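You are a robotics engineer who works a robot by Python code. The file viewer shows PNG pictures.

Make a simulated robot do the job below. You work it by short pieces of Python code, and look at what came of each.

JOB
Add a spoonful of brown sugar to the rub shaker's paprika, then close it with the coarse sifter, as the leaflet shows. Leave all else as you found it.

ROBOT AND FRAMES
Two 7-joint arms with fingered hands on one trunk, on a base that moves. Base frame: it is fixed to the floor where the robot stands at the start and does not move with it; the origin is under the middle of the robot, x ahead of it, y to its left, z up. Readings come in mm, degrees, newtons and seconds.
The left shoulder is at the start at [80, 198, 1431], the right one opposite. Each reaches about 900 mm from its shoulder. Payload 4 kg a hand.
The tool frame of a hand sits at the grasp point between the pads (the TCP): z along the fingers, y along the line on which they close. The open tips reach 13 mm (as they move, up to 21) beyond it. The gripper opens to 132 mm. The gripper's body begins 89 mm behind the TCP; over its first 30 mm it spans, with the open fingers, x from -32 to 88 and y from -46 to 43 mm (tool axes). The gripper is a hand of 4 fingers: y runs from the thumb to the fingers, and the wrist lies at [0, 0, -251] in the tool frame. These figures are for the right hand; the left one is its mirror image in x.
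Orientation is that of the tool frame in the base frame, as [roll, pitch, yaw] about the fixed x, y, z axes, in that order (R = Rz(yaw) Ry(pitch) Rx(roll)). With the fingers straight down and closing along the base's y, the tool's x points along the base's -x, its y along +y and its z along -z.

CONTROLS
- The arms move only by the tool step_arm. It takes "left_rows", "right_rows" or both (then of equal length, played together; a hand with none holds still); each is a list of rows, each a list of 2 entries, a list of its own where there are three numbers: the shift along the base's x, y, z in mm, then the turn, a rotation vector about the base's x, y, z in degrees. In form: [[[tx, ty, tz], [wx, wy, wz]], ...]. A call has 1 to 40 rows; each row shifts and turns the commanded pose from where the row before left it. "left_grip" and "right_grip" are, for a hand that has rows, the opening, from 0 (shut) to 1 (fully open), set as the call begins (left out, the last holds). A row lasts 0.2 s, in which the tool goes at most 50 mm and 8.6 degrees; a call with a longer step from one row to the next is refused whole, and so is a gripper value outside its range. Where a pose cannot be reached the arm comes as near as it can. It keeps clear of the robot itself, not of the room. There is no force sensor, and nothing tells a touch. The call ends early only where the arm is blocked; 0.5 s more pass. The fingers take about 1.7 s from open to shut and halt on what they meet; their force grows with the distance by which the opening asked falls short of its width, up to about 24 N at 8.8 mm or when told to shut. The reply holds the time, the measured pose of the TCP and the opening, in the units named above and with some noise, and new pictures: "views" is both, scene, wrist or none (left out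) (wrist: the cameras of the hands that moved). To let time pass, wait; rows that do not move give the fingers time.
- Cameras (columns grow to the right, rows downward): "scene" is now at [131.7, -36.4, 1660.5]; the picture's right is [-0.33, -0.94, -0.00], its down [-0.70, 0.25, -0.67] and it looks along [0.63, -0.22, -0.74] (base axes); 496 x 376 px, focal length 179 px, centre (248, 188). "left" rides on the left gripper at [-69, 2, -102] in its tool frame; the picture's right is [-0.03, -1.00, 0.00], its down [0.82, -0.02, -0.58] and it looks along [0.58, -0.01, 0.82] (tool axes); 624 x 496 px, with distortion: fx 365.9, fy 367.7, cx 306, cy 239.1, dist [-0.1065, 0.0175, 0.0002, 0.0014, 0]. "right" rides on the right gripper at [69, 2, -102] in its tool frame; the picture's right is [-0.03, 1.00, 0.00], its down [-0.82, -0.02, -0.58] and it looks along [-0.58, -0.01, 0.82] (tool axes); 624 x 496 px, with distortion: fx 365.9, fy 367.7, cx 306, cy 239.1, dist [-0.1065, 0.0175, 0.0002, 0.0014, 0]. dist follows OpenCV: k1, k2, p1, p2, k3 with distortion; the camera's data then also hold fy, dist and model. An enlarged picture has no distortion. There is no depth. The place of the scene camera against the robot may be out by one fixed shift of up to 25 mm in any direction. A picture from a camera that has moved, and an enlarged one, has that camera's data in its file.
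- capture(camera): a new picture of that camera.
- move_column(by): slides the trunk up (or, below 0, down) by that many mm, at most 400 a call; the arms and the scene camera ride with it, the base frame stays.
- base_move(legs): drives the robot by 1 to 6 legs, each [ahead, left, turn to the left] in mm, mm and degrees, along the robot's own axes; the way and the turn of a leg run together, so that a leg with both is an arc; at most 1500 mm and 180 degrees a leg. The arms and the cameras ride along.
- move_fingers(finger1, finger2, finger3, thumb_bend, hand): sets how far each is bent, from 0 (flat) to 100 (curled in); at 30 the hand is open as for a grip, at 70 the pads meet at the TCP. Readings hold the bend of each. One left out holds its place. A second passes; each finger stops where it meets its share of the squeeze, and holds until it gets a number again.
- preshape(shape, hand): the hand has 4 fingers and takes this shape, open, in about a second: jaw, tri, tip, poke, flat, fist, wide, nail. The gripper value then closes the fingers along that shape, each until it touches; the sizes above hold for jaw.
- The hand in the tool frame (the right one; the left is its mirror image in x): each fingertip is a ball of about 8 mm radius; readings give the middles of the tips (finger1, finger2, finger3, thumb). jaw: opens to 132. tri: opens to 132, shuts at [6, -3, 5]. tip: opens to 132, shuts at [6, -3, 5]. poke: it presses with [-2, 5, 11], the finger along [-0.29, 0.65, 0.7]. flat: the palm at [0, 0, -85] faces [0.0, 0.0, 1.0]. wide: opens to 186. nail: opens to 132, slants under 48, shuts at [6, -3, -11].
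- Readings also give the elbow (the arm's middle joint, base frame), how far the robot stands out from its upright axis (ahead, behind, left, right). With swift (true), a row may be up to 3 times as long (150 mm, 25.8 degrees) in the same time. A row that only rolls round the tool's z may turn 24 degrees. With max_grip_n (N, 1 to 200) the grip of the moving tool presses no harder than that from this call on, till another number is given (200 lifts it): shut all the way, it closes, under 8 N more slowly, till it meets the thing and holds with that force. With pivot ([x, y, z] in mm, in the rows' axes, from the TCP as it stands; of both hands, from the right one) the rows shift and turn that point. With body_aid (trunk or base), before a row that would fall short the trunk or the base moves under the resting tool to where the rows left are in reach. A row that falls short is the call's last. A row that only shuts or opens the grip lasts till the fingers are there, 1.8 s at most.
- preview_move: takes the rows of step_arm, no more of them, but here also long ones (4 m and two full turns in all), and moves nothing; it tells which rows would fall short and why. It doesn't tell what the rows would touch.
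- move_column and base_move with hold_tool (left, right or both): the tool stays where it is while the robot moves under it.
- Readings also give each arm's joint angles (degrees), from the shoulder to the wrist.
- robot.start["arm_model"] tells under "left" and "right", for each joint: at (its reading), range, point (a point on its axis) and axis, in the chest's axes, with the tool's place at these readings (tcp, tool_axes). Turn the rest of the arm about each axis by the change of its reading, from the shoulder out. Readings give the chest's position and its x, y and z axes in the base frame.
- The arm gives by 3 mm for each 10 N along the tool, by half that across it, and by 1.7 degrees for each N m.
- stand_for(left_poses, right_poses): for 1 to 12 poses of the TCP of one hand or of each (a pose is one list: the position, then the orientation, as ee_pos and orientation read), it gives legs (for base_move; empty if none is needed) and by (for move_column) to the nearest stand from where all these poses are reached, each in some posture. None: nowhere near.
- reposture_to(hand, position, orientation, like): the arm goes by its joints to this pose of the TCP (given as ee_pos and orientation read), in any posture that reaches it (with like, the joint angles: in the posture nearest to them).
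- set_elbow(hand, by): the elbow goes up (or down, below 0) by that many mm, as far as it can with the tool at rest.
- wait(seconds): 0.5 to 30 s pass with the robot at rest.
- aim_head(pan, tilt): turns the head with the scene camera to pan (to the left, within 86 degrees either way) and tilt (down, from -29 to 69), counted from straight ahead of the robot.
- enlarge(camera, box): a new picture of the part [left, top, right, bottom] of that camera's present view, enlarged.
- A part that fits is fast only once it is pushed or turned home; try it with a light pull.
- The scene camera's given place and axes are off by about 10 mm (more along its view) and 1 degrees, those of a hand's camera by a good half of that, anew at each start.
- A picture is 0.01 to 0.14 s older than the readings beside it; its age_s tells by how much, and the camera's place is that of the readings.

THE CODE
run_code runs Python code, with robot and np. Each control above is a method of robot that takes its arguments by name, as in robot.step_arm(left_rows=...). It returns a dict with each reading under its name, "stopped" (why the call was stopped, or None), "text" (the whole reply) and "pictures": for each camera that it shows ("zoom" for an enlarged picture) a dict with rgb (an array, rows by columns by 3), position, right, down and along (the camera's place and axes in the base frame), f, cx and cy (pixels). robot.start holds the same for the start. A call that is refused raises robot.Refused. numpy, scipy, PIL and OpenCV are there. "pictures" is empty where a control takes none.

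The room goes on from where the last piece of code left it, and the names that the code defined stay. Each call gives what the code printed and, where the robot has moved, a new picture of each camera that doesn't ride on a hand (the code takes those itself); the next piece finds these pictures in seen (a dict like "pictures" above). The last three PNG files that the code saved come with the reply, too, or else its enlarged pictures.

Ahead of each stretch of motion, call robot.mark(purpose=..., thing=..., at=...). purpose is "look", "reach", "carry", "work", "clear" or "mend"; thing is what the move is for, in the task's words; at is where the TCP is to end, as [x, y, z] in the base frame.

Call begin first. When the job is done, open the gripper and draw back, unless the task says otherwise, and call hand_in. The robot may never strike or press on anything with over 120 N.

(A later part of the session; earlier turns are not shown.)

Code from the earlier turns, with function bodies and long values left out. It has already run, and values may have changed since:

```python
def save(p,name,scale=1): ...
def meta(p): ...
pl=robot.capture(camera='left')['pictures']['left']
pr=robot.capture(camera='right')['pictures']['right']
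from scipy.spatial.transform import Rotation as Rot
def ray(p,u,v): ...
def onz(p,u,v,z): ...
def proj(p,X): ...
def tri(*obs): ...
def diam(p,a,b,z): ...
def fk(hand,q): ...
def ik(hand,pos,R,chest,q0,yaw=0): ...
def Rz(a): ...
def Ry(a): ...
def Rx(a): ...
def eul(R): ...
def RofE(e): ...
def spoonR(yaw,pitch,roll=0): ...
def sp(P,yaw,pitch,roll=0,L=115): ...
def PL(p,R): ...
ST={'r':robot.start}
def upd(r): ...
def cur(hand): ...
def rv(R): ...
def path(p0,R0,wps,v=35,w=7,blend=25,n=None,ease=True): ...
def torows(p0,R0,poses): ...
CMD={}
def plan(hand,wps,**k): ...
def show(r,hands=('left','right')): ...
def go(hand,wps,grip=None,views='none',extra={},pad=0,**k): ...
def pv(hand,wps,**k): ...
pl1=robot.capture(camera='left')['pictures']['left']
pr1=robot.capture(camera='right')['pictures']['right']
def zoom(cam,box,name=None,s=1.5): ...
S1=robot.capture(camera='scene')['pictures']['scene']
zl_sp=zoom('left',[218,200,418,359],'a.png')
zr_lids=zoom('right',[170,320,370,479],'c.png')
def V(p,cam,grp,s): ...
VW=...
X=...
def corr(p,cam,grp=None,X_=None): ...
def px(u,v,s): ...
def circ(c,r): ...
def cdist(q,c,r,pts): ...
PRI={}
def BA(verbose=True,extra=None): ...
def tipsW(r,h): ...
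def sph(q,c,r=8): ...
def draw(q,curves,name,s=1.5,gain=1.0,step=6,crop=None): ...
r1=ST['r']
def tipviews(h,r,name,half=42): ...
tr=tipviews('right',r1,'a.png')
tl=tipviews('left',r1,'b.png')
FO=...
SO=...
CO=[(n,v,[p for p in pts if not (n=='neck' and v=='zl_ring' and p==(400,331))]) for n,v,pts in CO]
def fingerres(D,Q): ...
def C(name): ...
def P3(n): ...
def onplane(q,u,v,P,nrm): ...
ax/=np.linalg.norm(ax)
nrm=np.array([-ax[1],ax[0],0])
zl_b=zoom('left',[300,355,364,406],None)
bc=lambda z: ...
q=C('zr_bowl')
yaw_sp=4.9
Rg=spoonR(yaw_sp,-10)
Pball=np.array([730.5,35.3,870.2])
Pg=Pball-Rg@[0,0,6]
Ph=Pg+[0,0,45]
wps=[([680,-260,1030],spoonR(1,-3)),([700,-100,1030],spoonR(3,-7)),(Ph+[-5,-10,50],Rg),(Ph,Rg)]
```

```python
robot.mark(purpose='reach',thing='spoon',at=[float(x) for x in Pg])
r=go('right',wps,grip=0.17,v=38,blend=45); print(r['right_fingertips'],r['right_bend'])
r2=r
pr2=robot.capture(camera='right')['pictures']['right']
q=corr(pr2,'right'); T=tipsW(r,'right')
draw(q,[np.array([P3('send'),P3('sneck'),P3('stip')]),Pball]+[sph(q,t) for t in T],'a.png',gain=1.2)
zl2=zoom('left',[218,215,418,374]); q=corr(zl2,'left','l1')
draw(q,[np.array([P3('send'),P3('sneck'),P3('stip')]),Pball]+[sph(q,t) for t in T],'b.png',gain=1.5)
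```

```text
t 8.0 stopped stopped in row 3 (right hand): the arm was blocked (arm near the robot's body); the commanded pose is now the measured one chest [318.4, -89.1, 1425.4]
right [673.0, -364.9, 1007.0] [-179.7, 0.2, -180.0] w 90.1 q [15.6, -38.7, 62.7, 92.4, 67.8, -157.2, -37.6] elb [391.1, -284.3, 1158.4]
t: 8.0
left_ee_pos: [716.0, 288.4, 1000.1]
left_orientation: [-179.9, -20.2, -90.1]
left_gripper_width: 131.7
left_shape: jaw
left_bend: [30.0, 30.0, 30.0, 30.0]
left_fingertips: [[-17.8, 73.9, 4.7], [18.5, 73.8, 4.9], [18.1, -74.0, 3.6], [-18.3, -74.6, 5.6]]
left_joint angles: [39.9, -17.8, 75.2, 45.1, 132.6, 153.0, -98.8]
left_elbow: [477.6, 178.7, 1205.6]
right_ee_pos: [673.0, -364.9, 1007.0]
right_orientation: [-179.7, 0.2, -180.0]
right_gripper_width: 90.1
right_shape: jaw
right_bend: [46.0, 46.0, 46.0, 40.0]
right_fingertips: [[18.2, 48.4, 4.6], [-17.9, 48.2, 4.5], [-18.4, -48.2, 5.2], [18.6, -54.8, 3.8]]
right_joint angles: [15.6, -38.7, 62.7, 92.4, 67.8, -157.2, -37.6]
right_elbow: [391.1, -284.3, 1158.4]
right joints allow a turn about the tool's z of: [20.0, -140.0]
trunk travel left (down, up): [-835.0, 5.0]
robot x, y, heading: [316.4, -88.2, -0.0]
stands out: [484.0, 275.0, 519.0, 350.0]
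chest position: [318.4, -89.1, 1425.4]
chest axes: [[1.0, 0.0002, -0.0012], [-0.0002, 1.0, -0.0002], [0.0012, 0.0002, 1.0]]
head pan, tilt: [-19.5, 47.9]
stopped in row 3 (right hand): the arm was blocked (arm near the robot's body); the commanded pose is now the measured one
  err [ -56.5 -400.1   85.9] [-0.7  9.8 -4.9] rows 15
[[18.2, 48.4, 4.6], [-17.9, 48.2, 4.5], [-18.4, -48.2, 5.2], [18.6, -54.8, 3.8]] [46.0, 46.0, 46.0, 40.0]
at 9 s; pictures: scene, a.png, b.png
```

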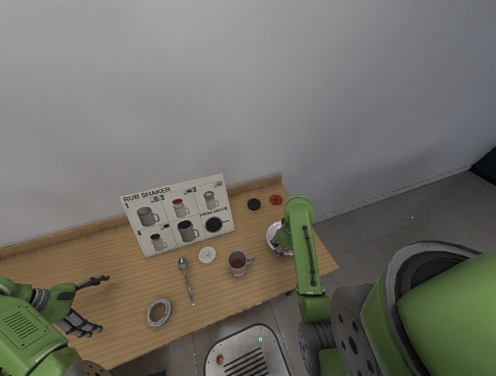

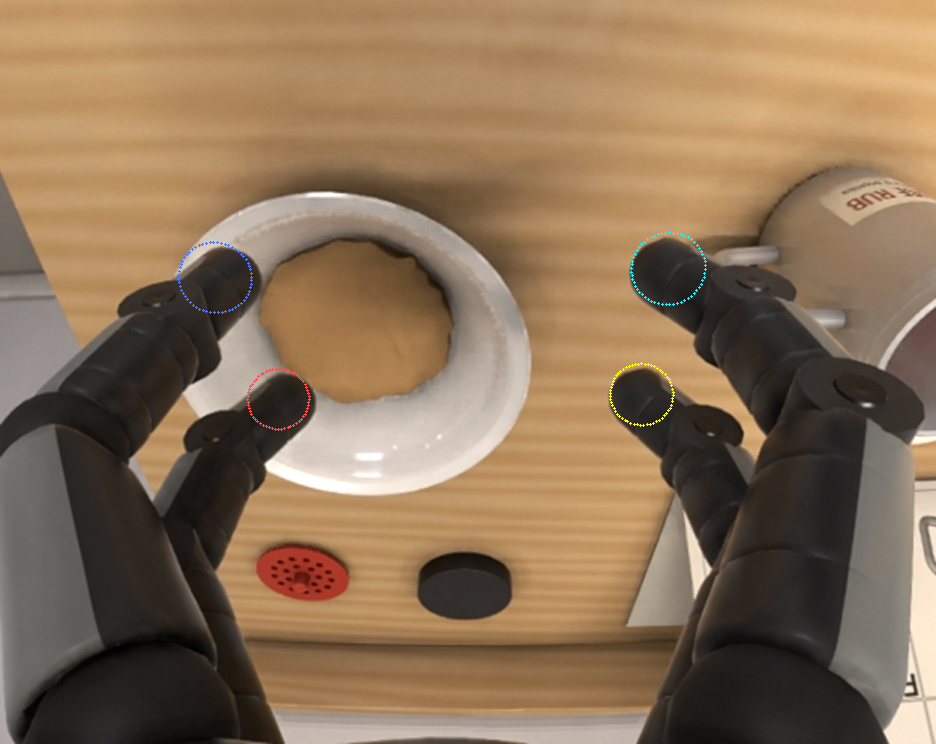

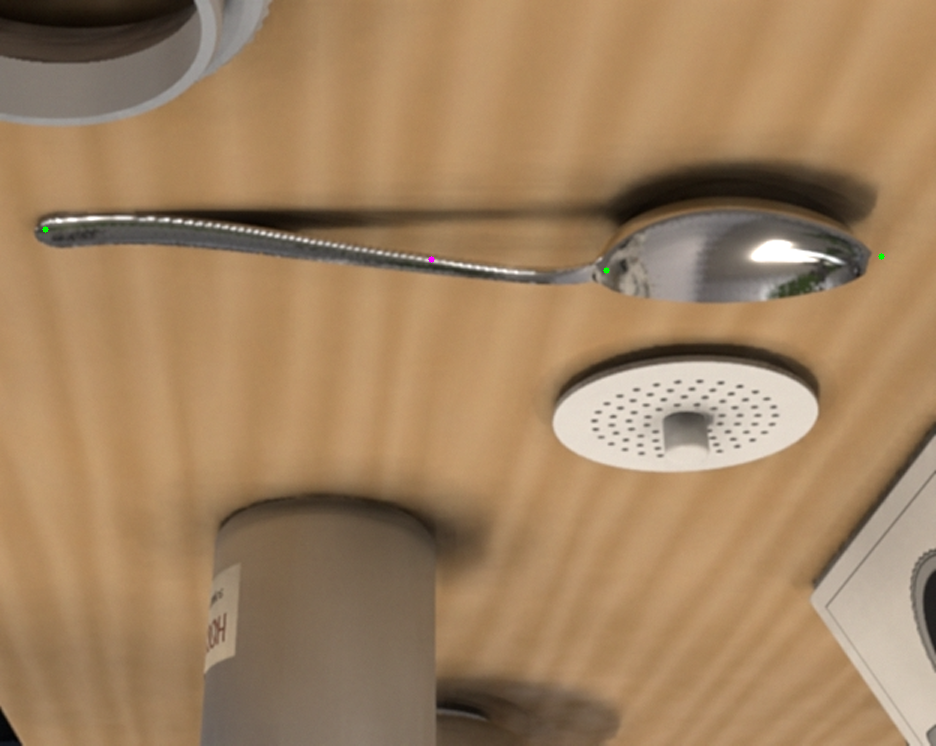

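```python
def camtool(p,r,h):
    R=RofE(r[h+'_orientation']); return R.T@(np.array(p['position'])-r[h+'_ee_pos'])
for n,p,r_,h in [('pr',pr,robot.start,'right'),('pl',pl,robot.start,'left'),('pr1',pr1,r1,'right'),('pl1',pl1,r1,'left'),('tr',tr[0],r1,'right'),('tl',tl[0],r1,'left'),('zl_sp',zl_sp,r1,'left'),('zr_lids',zr_lids,r1,'right'),('pr2',pr2,r2,'right'),('zl2',zl2,r2,'left')]:
    print(n,camtool(p,r_,h),p['position'],p['age_s'])
r=robot.capture(camera='right'); print(r['text'],r.keys())
print(seen['scene']['position'],S1['position'])
```

```text
pr [  69.     2.4 -102.5] [ 288.3 -289.1 1102.9] 0.048
pl [-70.3   0.6 -99.8] [ 458.7   -6.3 1102.3] 0.037
pr1 [  69.8    0.2 -100. ] [ 599.  -377.  1103.3] 0.03
pl1 [ -70.2   -0.2 -101.3] [ 712.2  389.7 1071.6] 0.052
tr [  69.8    0.2 -100. ] [ 599.  -377.  1103.3] 0.03
tl [ -70.2   -0.2 -101.3] [ 712.2  389.7 1071.6] 0.052
zl_sp [ -70.2   -0.2 -101.3] [ 712.2  389.7 1071.6] 0.052
zr_lids [  69.8    0.2 -100. ] [ 599.  -377.  1103.3] 0.03
pr2 [  68.5    1.5 -102.3] [ 604.1 -362.9 1109.1] 0.045
zl2 [ -69.8    2.5 -100.6] [ 713.5  388.6 1070.4] 0.051
taken dict_keys(['stopped', 'text', 'taken', 'pictures'])
[ 447.2 -124.  1655.4] [ 443.2 -123.1 1663.4]
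at 9 s; pictures: none, as the robot has not moved
```

```python
MOUNT={}
for h,sg in [('right',1),('left',-1)]:
    al=np.array([-0.578*sg,-0.015,0.816]); rt=np.array([-0.025,0.9997*sg,0.0003]); al/=np.linalg.norm(al); rt-=al*(rt@al); rt/=np.linalg.norm(rt)
    MOUNT[h]=(np.array([69.3*sg,1.7,-101.6]),np.array([rt,np.cross(al,rt),al]).T)
def toolview(p,h):
    q=dict(p); q['position']=MOUNT[h][0]; q['right'],q['down'],q['along']=MOUNT[h][1].T; return q
def avgview(p,r,h,cmd=None):
    q=dict(p); P=[np.array(p['position'])]; A=[np.array([p['right'],p['down'],p['along']]).T]
    for pos,R in [(np.array(r[h+'_ee_pos']),RofE(r[h+'_orientation']))]+([cmd] if cmd else []):
        P.append(pos+R@MOUNT[h][0]); A.append(R@MOUNT[h][1])
    q['position']=np.mean(P,0); q['right'],q['down'],q['along']=Rot.from_matrix(A[:2]).mean().as_matrix().T; return q
for k,v in VW.items():
    if v['cam']!='scene' and 'raw' not in v:
        v['raw']=v['p']; v['p']=avgview(v['p'],robot.start if v['grp'][1]=='0' else r1,v['cam'])
def fingerres(D,Q):
    res=[]
    def tp(h,i):
        t=np.array(r1[h+'_fingertips'][i]); return np.array([np.sign(t[0])*18,np.sign(t[1])*74,5])*0.6+0.4*t
    QT={(h,i):corr(toolview((tr if h=='right' else tl)[i],h),h,None,D) for h in ('left','right') for i in range(4)}
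    for h,i,n,u,v in FO:
        t=tp(h,i); loc=t+np.array([D[n+'0']*(1 if h=='right' else -1),D[n+'1']*np.sign(t[1]),D[n+'2']])
        res+=list((proj(QT[h,i],loc)[0]-[u,v])/10)
    for j,(h,i,u,v) in enumerate(SO):
        o,d=ray(QT[h,i],u,v)
        res.append((np.linalg.norm(np.cross(tp(h,i)-o,d))-8-(D['so'] if j%2==0 else D['so2']))/0.7)
    res+=[(D['so']-0.3)/1.0,(D['so2']-0.3)/0.8]
    return res
for g in ['s1','l1','r1']:
    for i in range(3): PRI[f'{g}_t{i}']=(0,0.9)
SD=BA(extra=fingerres)
r=ST['r']; p0,R0=cur('right')
def bendinfo(hand,wps,**k):
    q=np.array(ST['r'][hand+'_joint angles']); p0,R0=CMD.get(hand) or cur(hand)
    for p,R in path(p0,R0,wps,**k):
        q,e=ik(hand,p,R,ST['r']['chest position'],q); print(p,q,round(e,1))
Pball=np.array([730.5,33.5,870.2]); Pg=Pball-Rg@[0,0,6]; Ph=Pg+[0,0,45]
wps=[([715,-290,1012],spoonR(0,-16)),([740,-90,1012],spoonR(3,-20)),(Ph+[0,-8,40],Rg),(Ph,Rg)]
bendinfo('right',wps,v=38,blend=40); pv('right',wps,v=38,blend=40)
```

```text
cost 41.35197021122869 n 287
[('white', 'zl_sp', array([ 0.1, -0.3, -2. , -2.4])), ('red', 'zr_lids', array([ 0.4,  0.2, -2.9, -1.4]))]
mx=707.62±1.1, my=-180.14±1.0, mz=962.13±1.3, mr=37.85±0.2, mri=34.83±0.2, mrb=35.29±0.9, zt=856.96±1.4, rx=990.11±2.0, ry=-500.96±1.8, dz=861.58±1.5, dr=38.14±0.2, wx=812.17±1.0, wy=-66.24±1.0, cx=1000.50±1.9, cy=-369.71±1.5, cz=872.06±1.5, cr=37.52±0.3, bx=748.12±1.3, by=-419.19±1.1, bz=911.86±1.4, br=83.94±0.4, gx=656.50±0.9, gy=143.74±1.2, gz=884.80±1.4, gr=33.79±0.2, gri=31.10±0.2, gz1=873.23±1.4, gro=43.40±0.2, scene_t0=-2.56±3.2, scene_w0=-0.36±0.2, scene_t1=-17.62±2.9, scene_w1=0.86±0.2, scene_t2=-9.39±2.6, scene_w2=0.31±0.2, left_t0=2.97±0.6, left_w0=0.11±0.1, left_t1=1.19±1.0, left_w1=0.62±0.2, left_t2=8.96±1.3, left_w2=-0.55±0.1, right_t0=0.45±0.6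, right_w0=-0.11±0.1, right_t1=-2.26±1.0, right_w1=-0.25±0.2, right_t2=-5.43±1.3, right_w2=-0.31±0.1, TR_0=679.73±1.2, TR_1=-206.94±1.0, TR_2=907.35±1.4, TL_0=680.56±1.1, TL_1=-153.17±1.0, TL_2=907.09±1.4, BR_0=679.16±1.5, BR_1=-206.42±1.1, BR_2=878.10±1.6, LL_0=892.28±1.8, LL_1=196.10±1.5, LL_2=861.76±1.8, LR_0=885.14±1.4, LR_1=-221.32±1.4, LR_2=861.88±1.6, BL_0=680.10±1.1, BL_1=-153.21±1.1, BL_2=877.30±1.4, wk_0=811.97±1.0, wk_1=-66.20±1.1, wk_2=872.35±1.5, stip_0=837.06±1.1, stip_1=41.16±1.4, stip_2=868.54±1.6, send_0=637.74±1.1, send_1=26.85±1.3, send_2=859.34±1.5, sneck_0=772.08±1.0, sneck_1=38.51±1.3, sneck_2=873.03±1.5, rk_0=990.09±2.0, rk_1=-500.89±1.8, rk_2=871.84±1.5, ax0=8.59±1.3, ax1=-5.15±1.0, ax2=-21.30±1.8, nl0=6.71±1.3, nl1=1.80±1.2, nl2=-1.16±2.0, so=0.16±0.9, so2=0.97±0.6
[ 679.3 -353.6 1007.8] [  13.8  -37.9   59.3   96.    65.3 -153.6  -38.7] 0.0
[ 692.9 -329.4 1009.4] [   9.3  -37.    53.7  102.4   59.3 -145.5  -40.6] 0.0
[ 708.7 -296.2 1011.2] [   2.3  -36.3   48.5  107.8   51.4 -135.7  -41.3] 0.0
[ 718.3 -260.9 1012. ] [  -5.6  -35.5   46.4  109.2   46.  -130.6  -38. ] 0.0
[ 723.3 -224.  1012. ] [ -13.5  -34.2   46.5  107.7   42.9 -129.5  -32.2] 0.0
[ 727.9 -186.9 1012. ] [ -20.9  -32.    46.7  105.1   40.3 -128.9  -26.5] 0.0
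[ 732.5 -149.9 1012. ] [ -27.6  -29.    46.8  101.8   38.  -128.5  -21.5] 0.0
[ 736.8 -113.  1011.2] [ -33.3  -25.2   46.7   97.8   35.9 -128.1  -17.1] 0.0
[ 737.9  -77.3 1004.6] [ -38.   -20.7   46.1   92.4   35.2 -128.1  -13.1] 0.0
[735.7 -42.9 991.2] [ -41.5  -15.6   45.1   85.7   36.  -128.2   -9.6] 0.0
[732.6  -8.9 976.2] [ -44.3   -9.7   43.1   78.6   37.  -127.6   -7. ] 0.0
[730.3  18.1 955.4] [ -46.3   -4.3   39.6   72.8   36.2 -124.2   -6.8] 0.0
[729.5  30.9 933.9] [ -47.3   -1.3   36.1   69.6   34.  -119.6   -8.2] 0.0
[729.5  33.4 921.1] [ -47.5   -0.4   34.2   68.6   32.4 -116.7   -9.3] 0.0
every row is in reach
right fingertips at the last pose, as now bent (base frame): [[710.0, 52.0, 913.0], [745.0, 55.0, 919.0], [749.0, 15.0, 919.0], [714.0, 8.0, 914.0]]
at 9 s; pictures: scene
```

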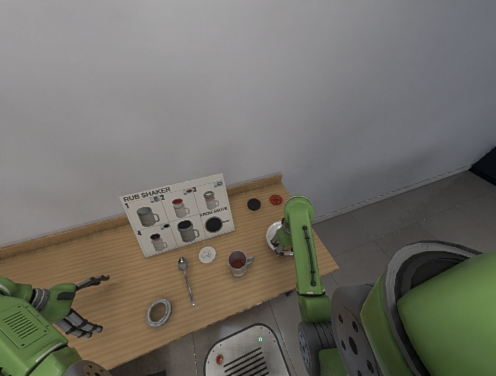

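```python
Pball=np.array([731.3,34.6,869.3]); Pg=Pball-Rg@[0,0,5]; Ph=Pg+[0,0,40]
wps=[([715,-290,1012],spoonR(0,-16)),([740,-90,1012],spoonR(3,-20)),(Ph+[0,-8,40],Rg),(Ph,Rg)]
robot.mark(purpose='reach',thing='spoon',at=[float(x) for x in Pg])
r=go('right',wps,grip=0.17,v=38,blend=40); print(r['right_fingertips'],r['right_bend'])
r2=r
def hv(h,box=None,cmd=True):
    p=zoom(h,box) if box else robot.capture(camera=h)['pictures'][h]
    a=avgview(p,ST['r'],h,CMD.get(h) if cmd else None); q=corr(a,h); q['raw']=a; q['tool']=corr(toolview(p,h),h); return q
q=hv('right'); pr2=q; T=tipsW(r,'right')
draw(q,[np.array([P3('send'),P3('sneck'),P3('stip')]),Pball]+[sph(q,t) for t in T],'a.png',gain=1.2)
q=hv('left',[218,240,418,399]); zl2=q
draw(q,[np.array([P3('send'),P3('sneck'),P3('stip')]),Pball]+[sph(q,t) for t in T],'b.png',gain=1.5)
```

```text
t 13.1 stopped None chest [317.8, -87.0, 1421.2]
right [732.0, 31.0, 915.1] [-179.9, 9.8, -175.2] w 22.2 q [-47.2, -2.5, 39.0, 64.5, 31.4, -114.8, -10.5] elb [479.1, -195.9, 1139.7]
  err [ 1.6 -3.5  0.9] [-0.1  0.2 -0.1] rows 15
[[18.4, 18.3, 5.4], [-18.7, 18.3, 5.3], [-18.4, -18.9, 5.4], [18.2, -19.3, 5.4]] [63.0, 63.0, 63.0, 63.0]
at 13 s; pictures: scene, a.png, b.png
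```

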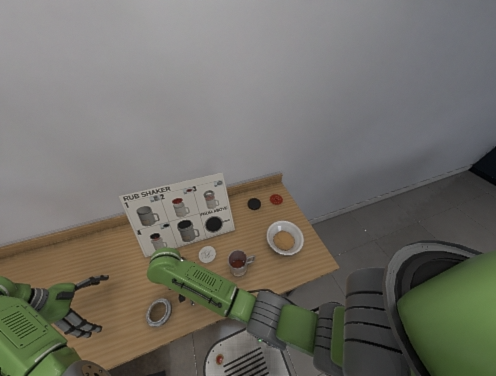

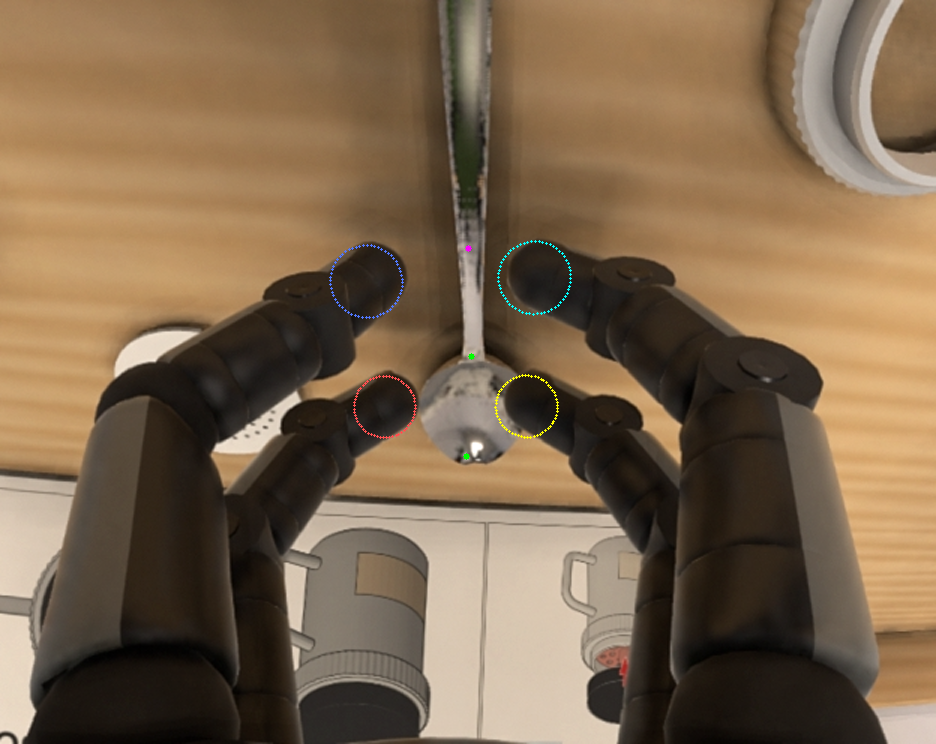

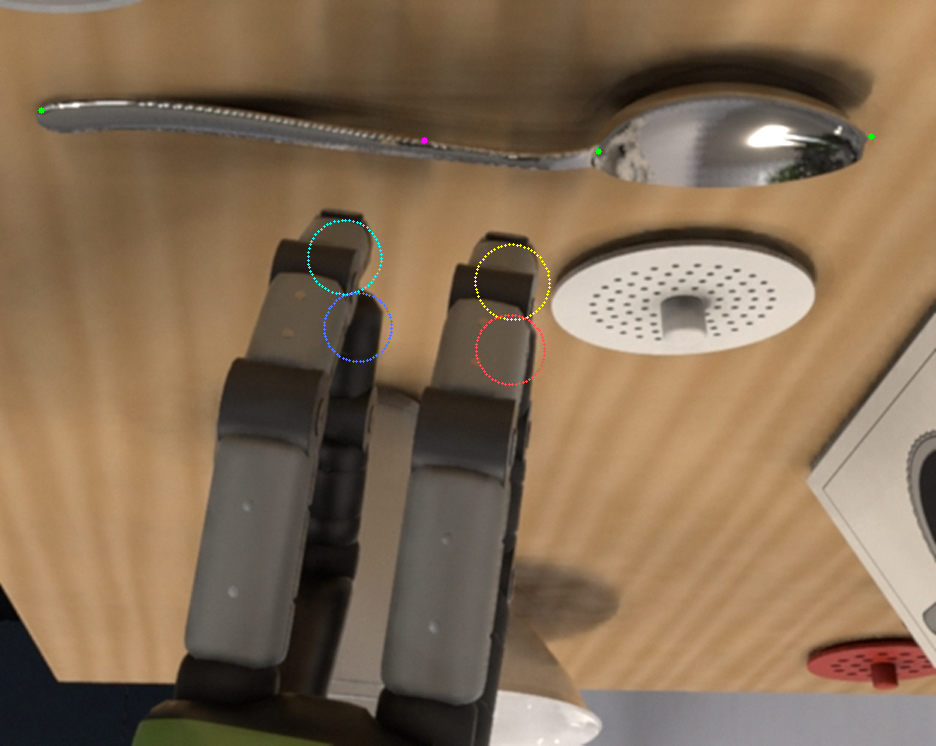

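```python
qt=pr2['tool']
for dz in [44,47]:
    for u,v in [(466,60),(469,150),(471,230),(472,290),(473,345)]:
        print(dz,onz(qt,*px(u,v,1.5),dz))
print('neck',tri((pr2,*px(473,360,1.5)),(zl2,*px(597,160,1.5))),P3('sneck'))
print('tip',tri((pr2,*px(473,464,1.5)),(zl2,*px(866,143,1.5))),P3('stip'))
print(tipsW(r,'right'), CMD['right'][0], pr2['raw']['position'])
# finger end seen from the left
for (u,v),t in zip([(342,211),(508,233)],tipsW(r,'right')[:2]):
    o,d=ray(zl2,*px(u,v,1.5)); print(np.linalg.norm(np.cross(t-o,d)))
```

```text
44 [58.1  2.4 44. ]
44 [36.1  2.9 44. ]
44 [13.6  3.1 44. ]
44 [-5.8  3.2 44. ]
44 [-26.    3.4  44. ]
47 [57.8  2.4 47. ]
47 [35.3  2.9 47. ]
47 [12.3  3.2 47. ]
47 [-7.4  3.3 47. ]
47 [-28.    3.4  47. ]
neck (array([771.6,  39.1, 875.7]), [0.2, 0.2]) [772.1  38.5 873. ]
tip (array([834.9,  44.4, 873.2]), [0.8, 0.8]) [837.1  41.2 868.5]
[[713.3  47.8 906.6]
 [749.7  50.8 913. ]
 [752.6  13.8 912.9]
 [716.7  10.3 906.7]] [730.4  34.5 914.2] [ 646.1   27.  1003.1]
9.955639835598772
10.466307534236213
at 13 s; pictures: none, as the robot has not moved
```

```python
p,R=CMD['right']; Pg=p+R@[0,3.1,0]+[0,0,-37]
r=go('right',[(Pg,Rg)],v=16); 
q=hv('right',[206,120,406,279]); pr3=q; T=tipsW(r,'right')
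draw(q['tool'],[sph(q['tool'],np.array(t)) for t in r['right_fingertips']],'a.png',gain=1.6)
q=hv('left',[235,225,365,328]); zl3=q
draw(q,[np.array([P3('send'),P3('sneck'),P3('stip')]),Pball]+[sph(q,t) for t in T],'b.png',gain=1.5); print(T)
```

```text
t 14.4 stopped None chest [317.9, -87.0, 1421.2]
right [728.7, 36.8, 878.9] [-179.8, 9.8, -175.2] w 22.2 q [-47.7, -0.2, 34.1, 61.5, 27.3, -106.9, -13.4] elb [477.3, -196.1, 1135.4]
  err [-1.5 -0.8  1.7] [-0.2  0.2 -0.1] rows 5
[[710.   53.6 870.4]
 [746.4  56.6 876.8]
 [749.3  19.5 876.8]
 [713.3  16.1 870.5]]
at 14 s; pictures: scene, a.png, b.png
```

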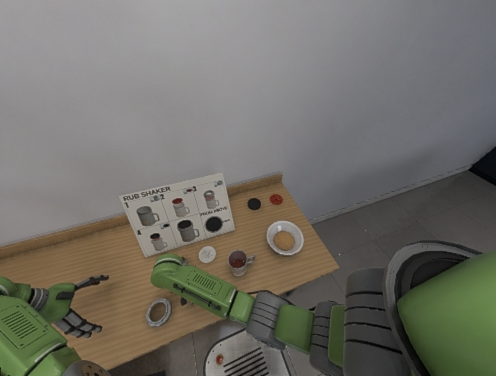

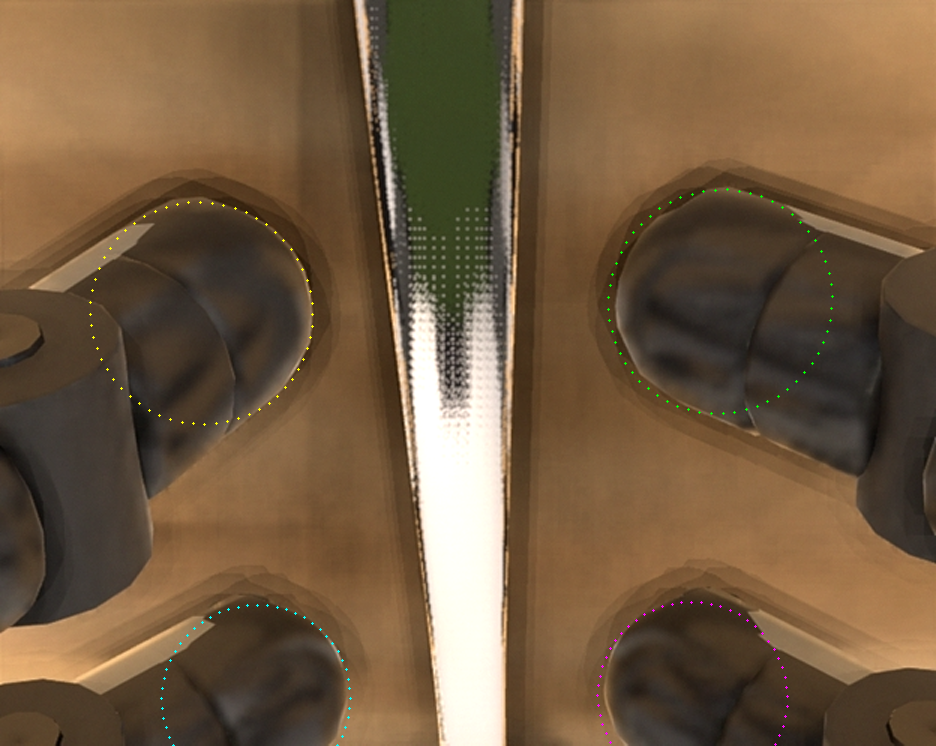

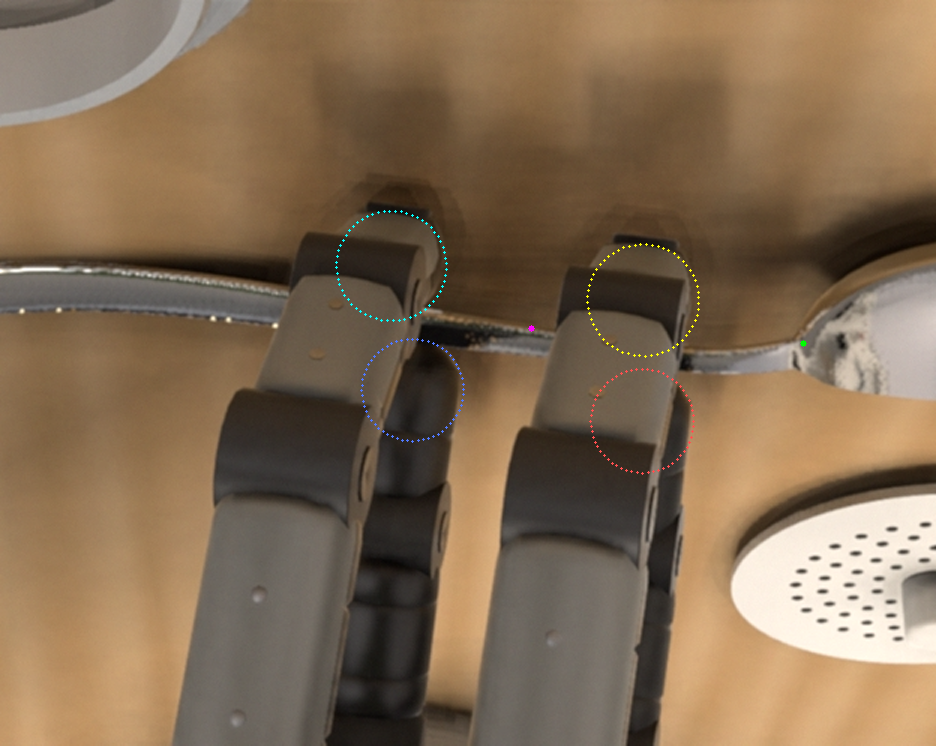

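```python
p,R=CMD['right']; Pg=p+[0,-0.3,-1.8]
r=upd(robot.step_arm(right_rows=[[[0,-0.3,-1.8],[0,0,0]]]+[[[0,0,0],[0,0,0]]]*4,right_grip=0,max_grip_n=16,views='none')); CMD['right']=(Pg,Rg); show(r,['right']); print(r['right_fingertips'],r['right_bend'])
Pgrasp=Pg.copy(); rgr=r
q=hv('right'); pr4=q
draw(q['tool'],[sph(q['tool'],np.array(t)) for t in r['right_fingertips']],'a.png',gain=1.4)
q=hv('left',[218,215,418,374]); zl4=q
draw(q,[np.array([P3('send'),P3('sneck'),P3('stip')]),Pball]+[sph(q,t) for t in tipsW(r,'right')],'b.png',gain=1.5)
```

```text
t 15.9 stopped None chest [317.6, -87.3, 1421.2]
right [729.3, 36.0, 878.7] [-179.8, 9.8, -175.1] w 3.9 q [-47.7, 0.0, 33.9, 61.3, 27.2, -106.7, -13.5] elb [479.3, -193.6, 1132.5]
[[18.0, 10.1, 4.6], [-17.7, 8.4, 5.2], [-18.2, -8.4, 5.0], [18.1, -8.9, 3.6]] [69.0, 70.0, 70.0, 68.0]
at 16 s; pictures: scene, a.png, b.png
```

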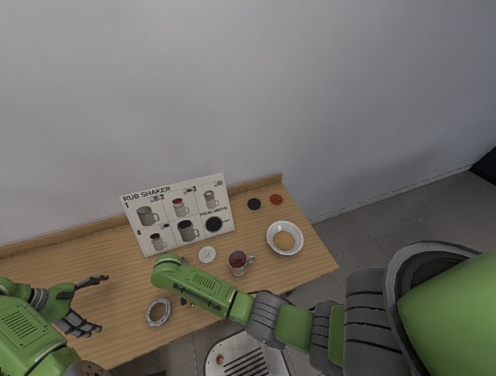

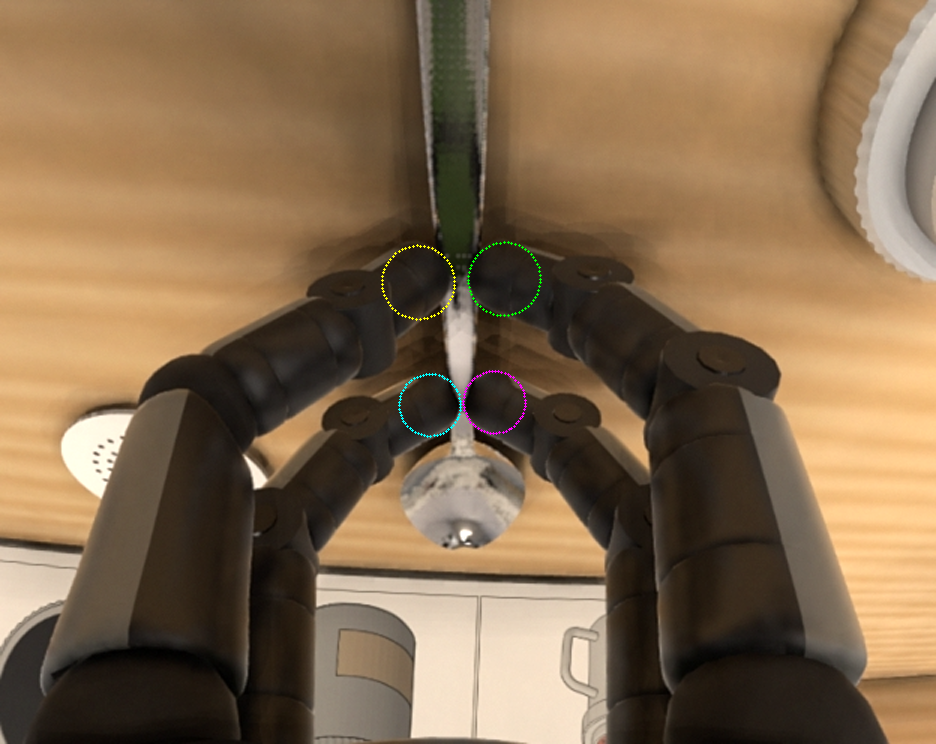

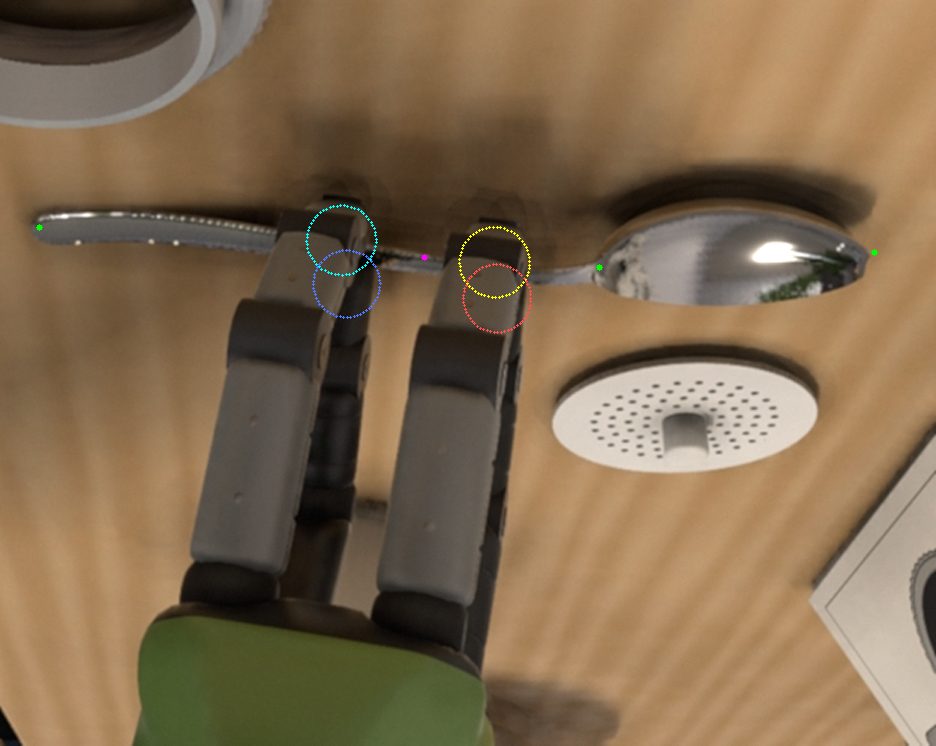

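```python
q=hv('right',[245,150,375,300]); 
draw(q['tool'],[sph(q['tool'],np.array(t)) for t in r['right_fingertips']],'a.png',gain=2.0,step=12)
q=hv('left',[265,245,345,309]); 
draw(q,[sph(q,t) for t in tipsW(r,'right')],'b.png',gain=2.2,step=12)
print(hv('right')['raw']['position'],pr3['raw']['position'],pr4['raw']['position'])
```

```text
[644.4  31.  965.2] [644.5  31.5 966.3] [644.4  31.  965.2]
at 16 s; pictures: a.png, b.png
```

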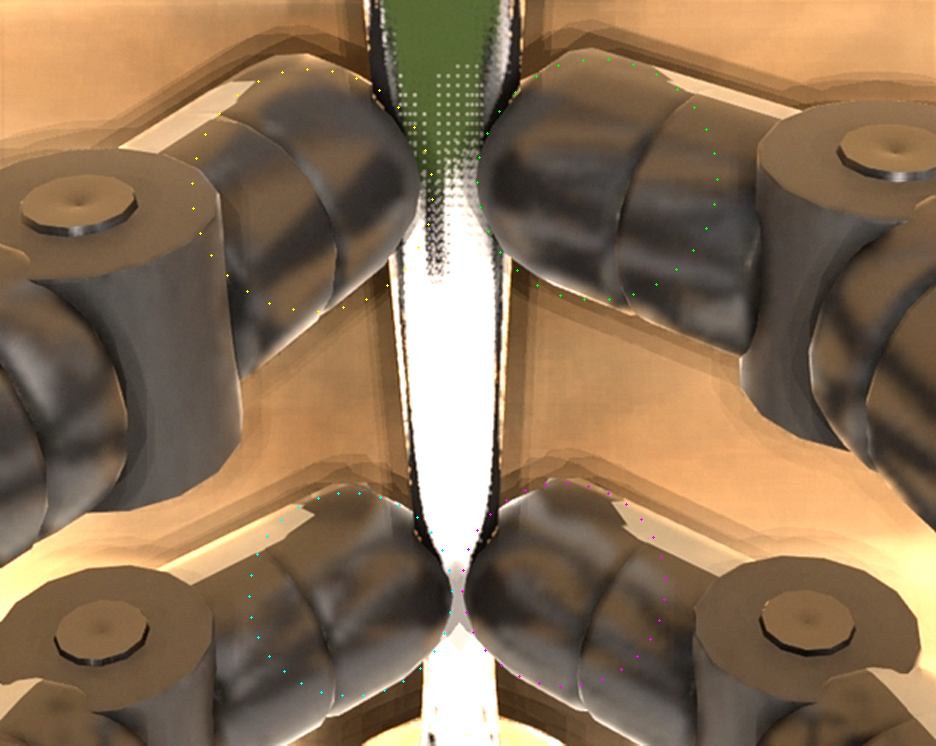

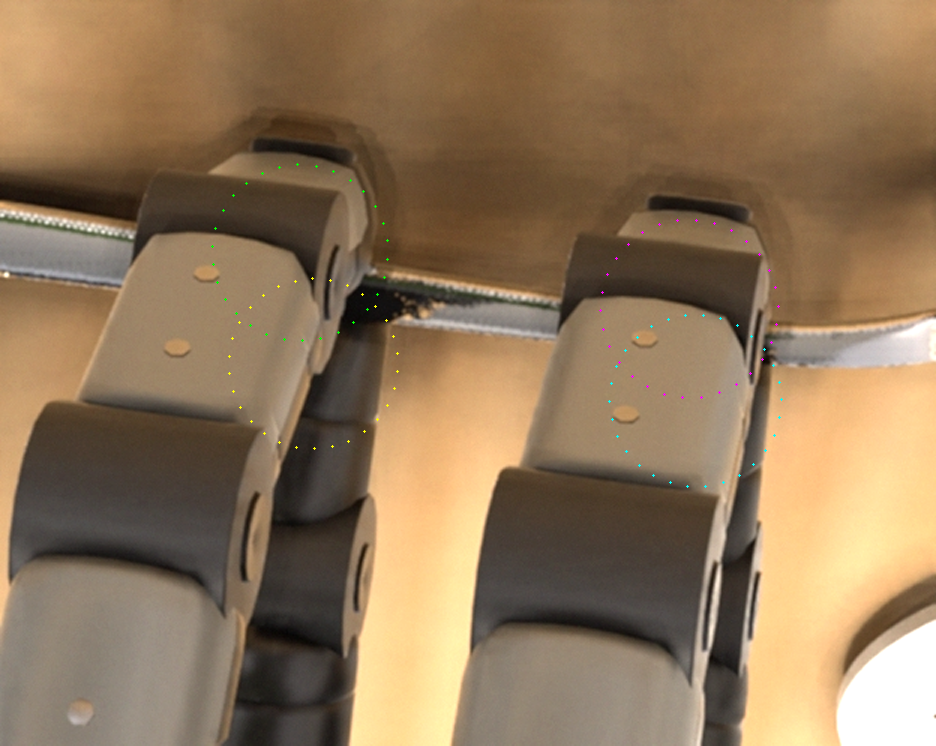

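```python
robot.mark(purpose='carry',thing='spoon',at=[float(x) for x in Pg+[0,0,50]])
r=go('right',[(Pg+[0,0,50],Rg)],v=10); print(r['right_fingertips'])
q=hv('right'); pr5=q
draw(q['tool'],[sph(q['tool'],np.array(t)) for t in r['right_fingertips']],'a.png',gain=1.4)
q=hv('left',[208,255,428,430]); zl5=q
draw(q,[sph(q,t) for t in tipsW(r,'right')],'b.png',gain=1.5)
```

```text
t 17.9 stopped None chest [317.8, -87.1, 1421.2]
right [729.3, 36.8, 927.1] [-179.9, 9.8, -175.2] w 2.7 q [-47.8, -2.8, 41.2, 64.1, 32.4, -116.9, -9.0] elb [477.4, -196.2, 1144.4]
  err [-0.9 -0.5  1.7] [-0.1  0.2 -0.1] rows 7
[[17.5, 4.9, 2.3], [-17.5, 4.9, 4.6], [-18.0, -5.0, 4.4], [18.5, -4.8, 3.4]]
at 18 s; pictures: scene, a.png, b.png
```

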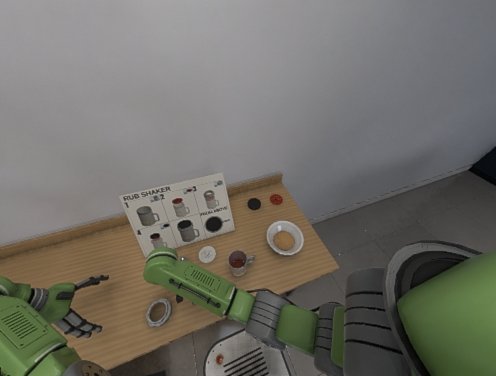

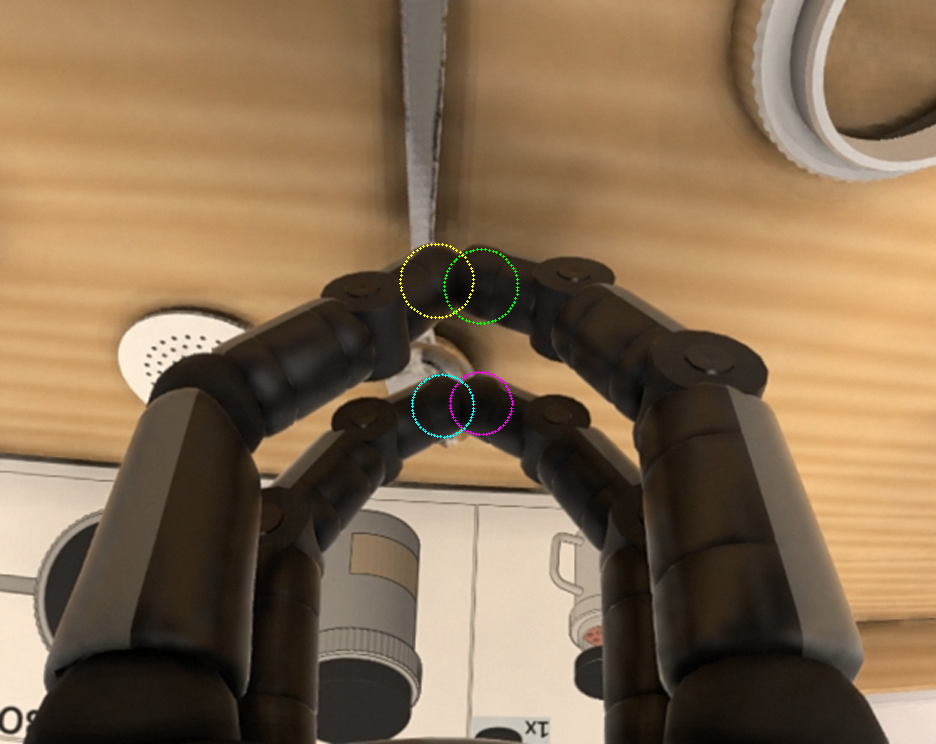

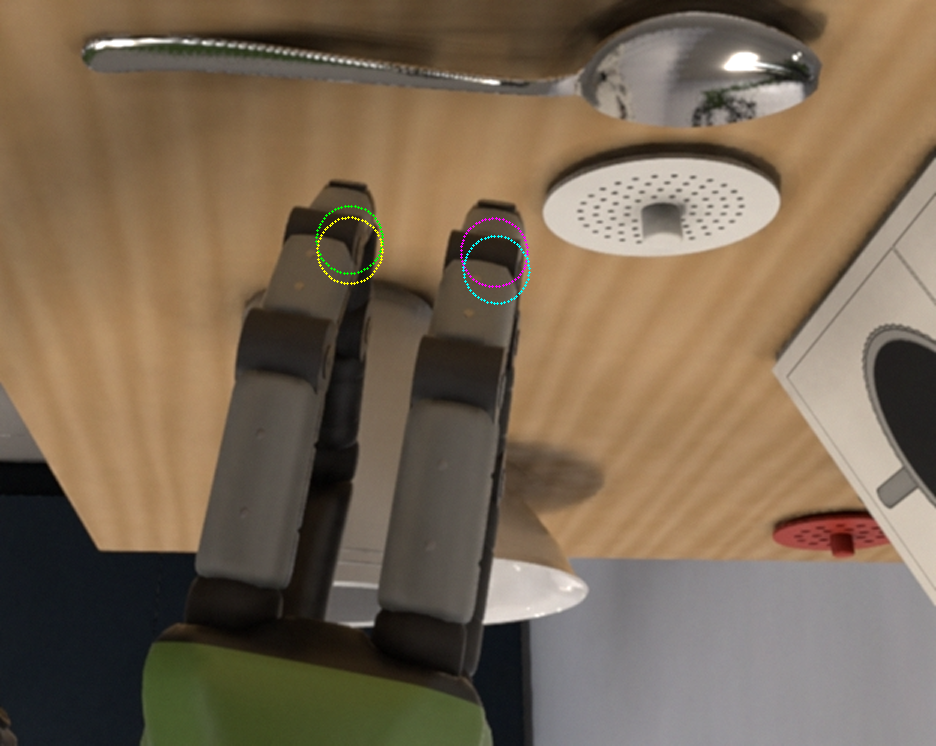

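```python
def neckdepth(qr,ql,r,nr,nl,fl):
    # fl: u,v of the nails' ends (rear, front) in the left view, to fix that view's x shift
    p=np.array(r['right_ee_pos']); R=RofE(r['right_orientation'])
    N=[onplane(ql,*px(*f,1.5),p+R@[0,10,0],R[:,1]) for f in fl]; Nt=[R.T@(n-p) for n in N]
    K=R.T@(onplane(ql,*px(*nl,1.5),p,R[:,1])-p); dx=(Nt[0][0]+Nt[1][0])/2
    o,d=ray(qr['tool'],*px(*nr,1.5)); x=K[0]-dx
    print('nails',Nt,'feature by left',K,'by right ray',o+d*(x-o[0])/d[0])
neckdepth(pr4,zl4,rgr,(462,443),(598,272),[(344,197),(497,220)])
neckdepth(pr4,zl4,rgr,(463,548),(866,258),[(344,197),(497,220)])
print('expected',Rg.T@(P3('sneck')-Pgrasp),Rg.T@(P3('stip')-Pgrasp))
q=hv('right'); pr6=q; save(q,'a.png',1.5)
q=hv('left',[208,255,428,430]); zl6=q; save(q,'b.png',1.5)
print(np.abs(pr6['rgb'].astype(float)-pr5['rgb']).mean())
```

```text
nails [array([19.7, 10. , 16.2]), array([-16.8,  10. ,  15.4])] feature by left [-41.3   0.   10.9] by right ray [-42.7  -0.5  15.9]
nails [array([19.7, 10. , 16.2]), array([-16.8,  10. ,  15.4])] feature by left [-102.2    0.    24.2] by right ray [-103.6   -1.4   21.9]
expected [-40.8  -2.4   9.6] [-104.    -5.3   25.3]
8.482903828921975
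at 18 s; pictures: a.png, b.png
```

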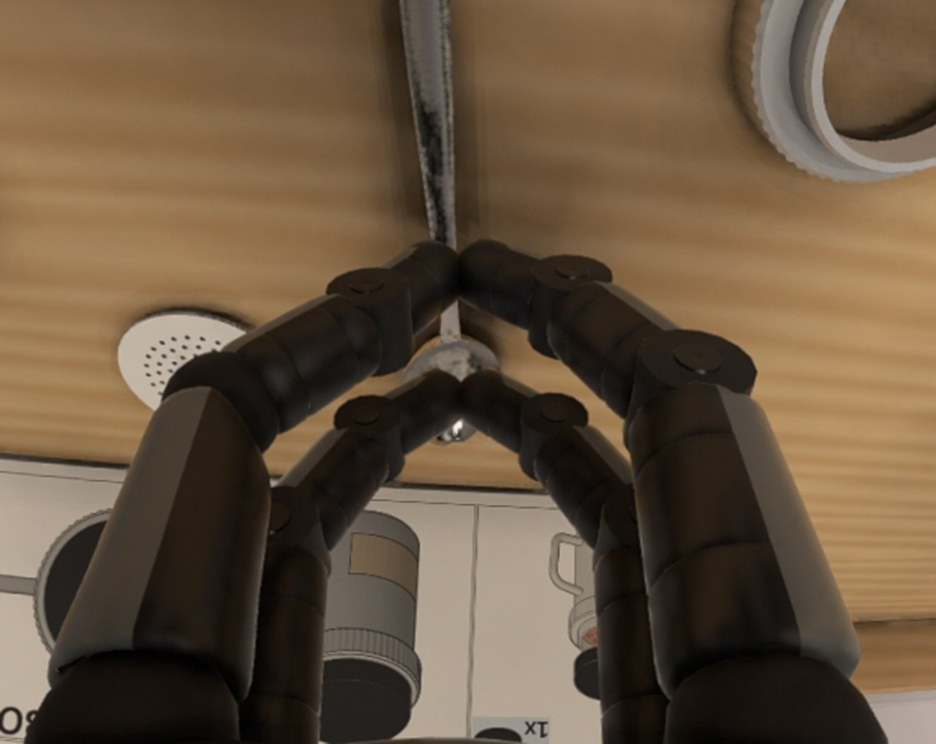

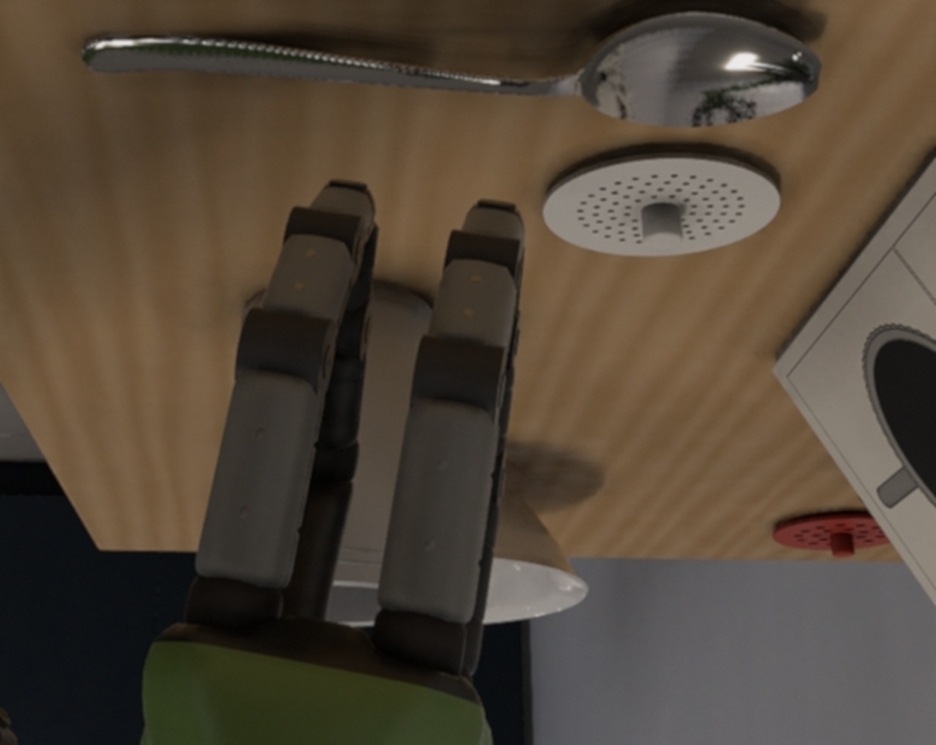

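```python
robot.mark(purpose='mend',thing='spoon (grip anew with the nails)',at=[730,33,880])
r=upd(robot.preshape(shape='nail',hand='right')); show(r,['right']); print(r['right_fingertips'],r['right_bend'],r['right_shape'])
q=hv('right'); pr7=q
draw(q['tool'],[sph(q['tool'],np.array(t)) for t in r['right_fingertips']],'a.png',gain=1.3)
q=hv('left',[208,225,428,400]); zl7=q; draw(q,[np.array([P3('send'),P3('sneck'),P3('stip')])],'b.png',gain=1.5)
```

```text
t 19.3 stopped None chest [317.7, -87.0, 1421.2]
right [729.0, 37.1, 926.9] [-179.9, 9.8, -175.2] w 124.4 q [-47.9, -2.8, 41.1, 64.1, 32.4, -116.9, -8.9] elb [477.4, -196.2, 1144.4]
[[18.3, 68.2, 6.8], [-17.4, 66.8, 8.0], [-18.2, -66.6, 7.5], [18.3, -70.3, 6.8]] [34.0, 34.0, 34.0, 32.0] nail
at 19 s; pictures: scene, a.png, b.png
```

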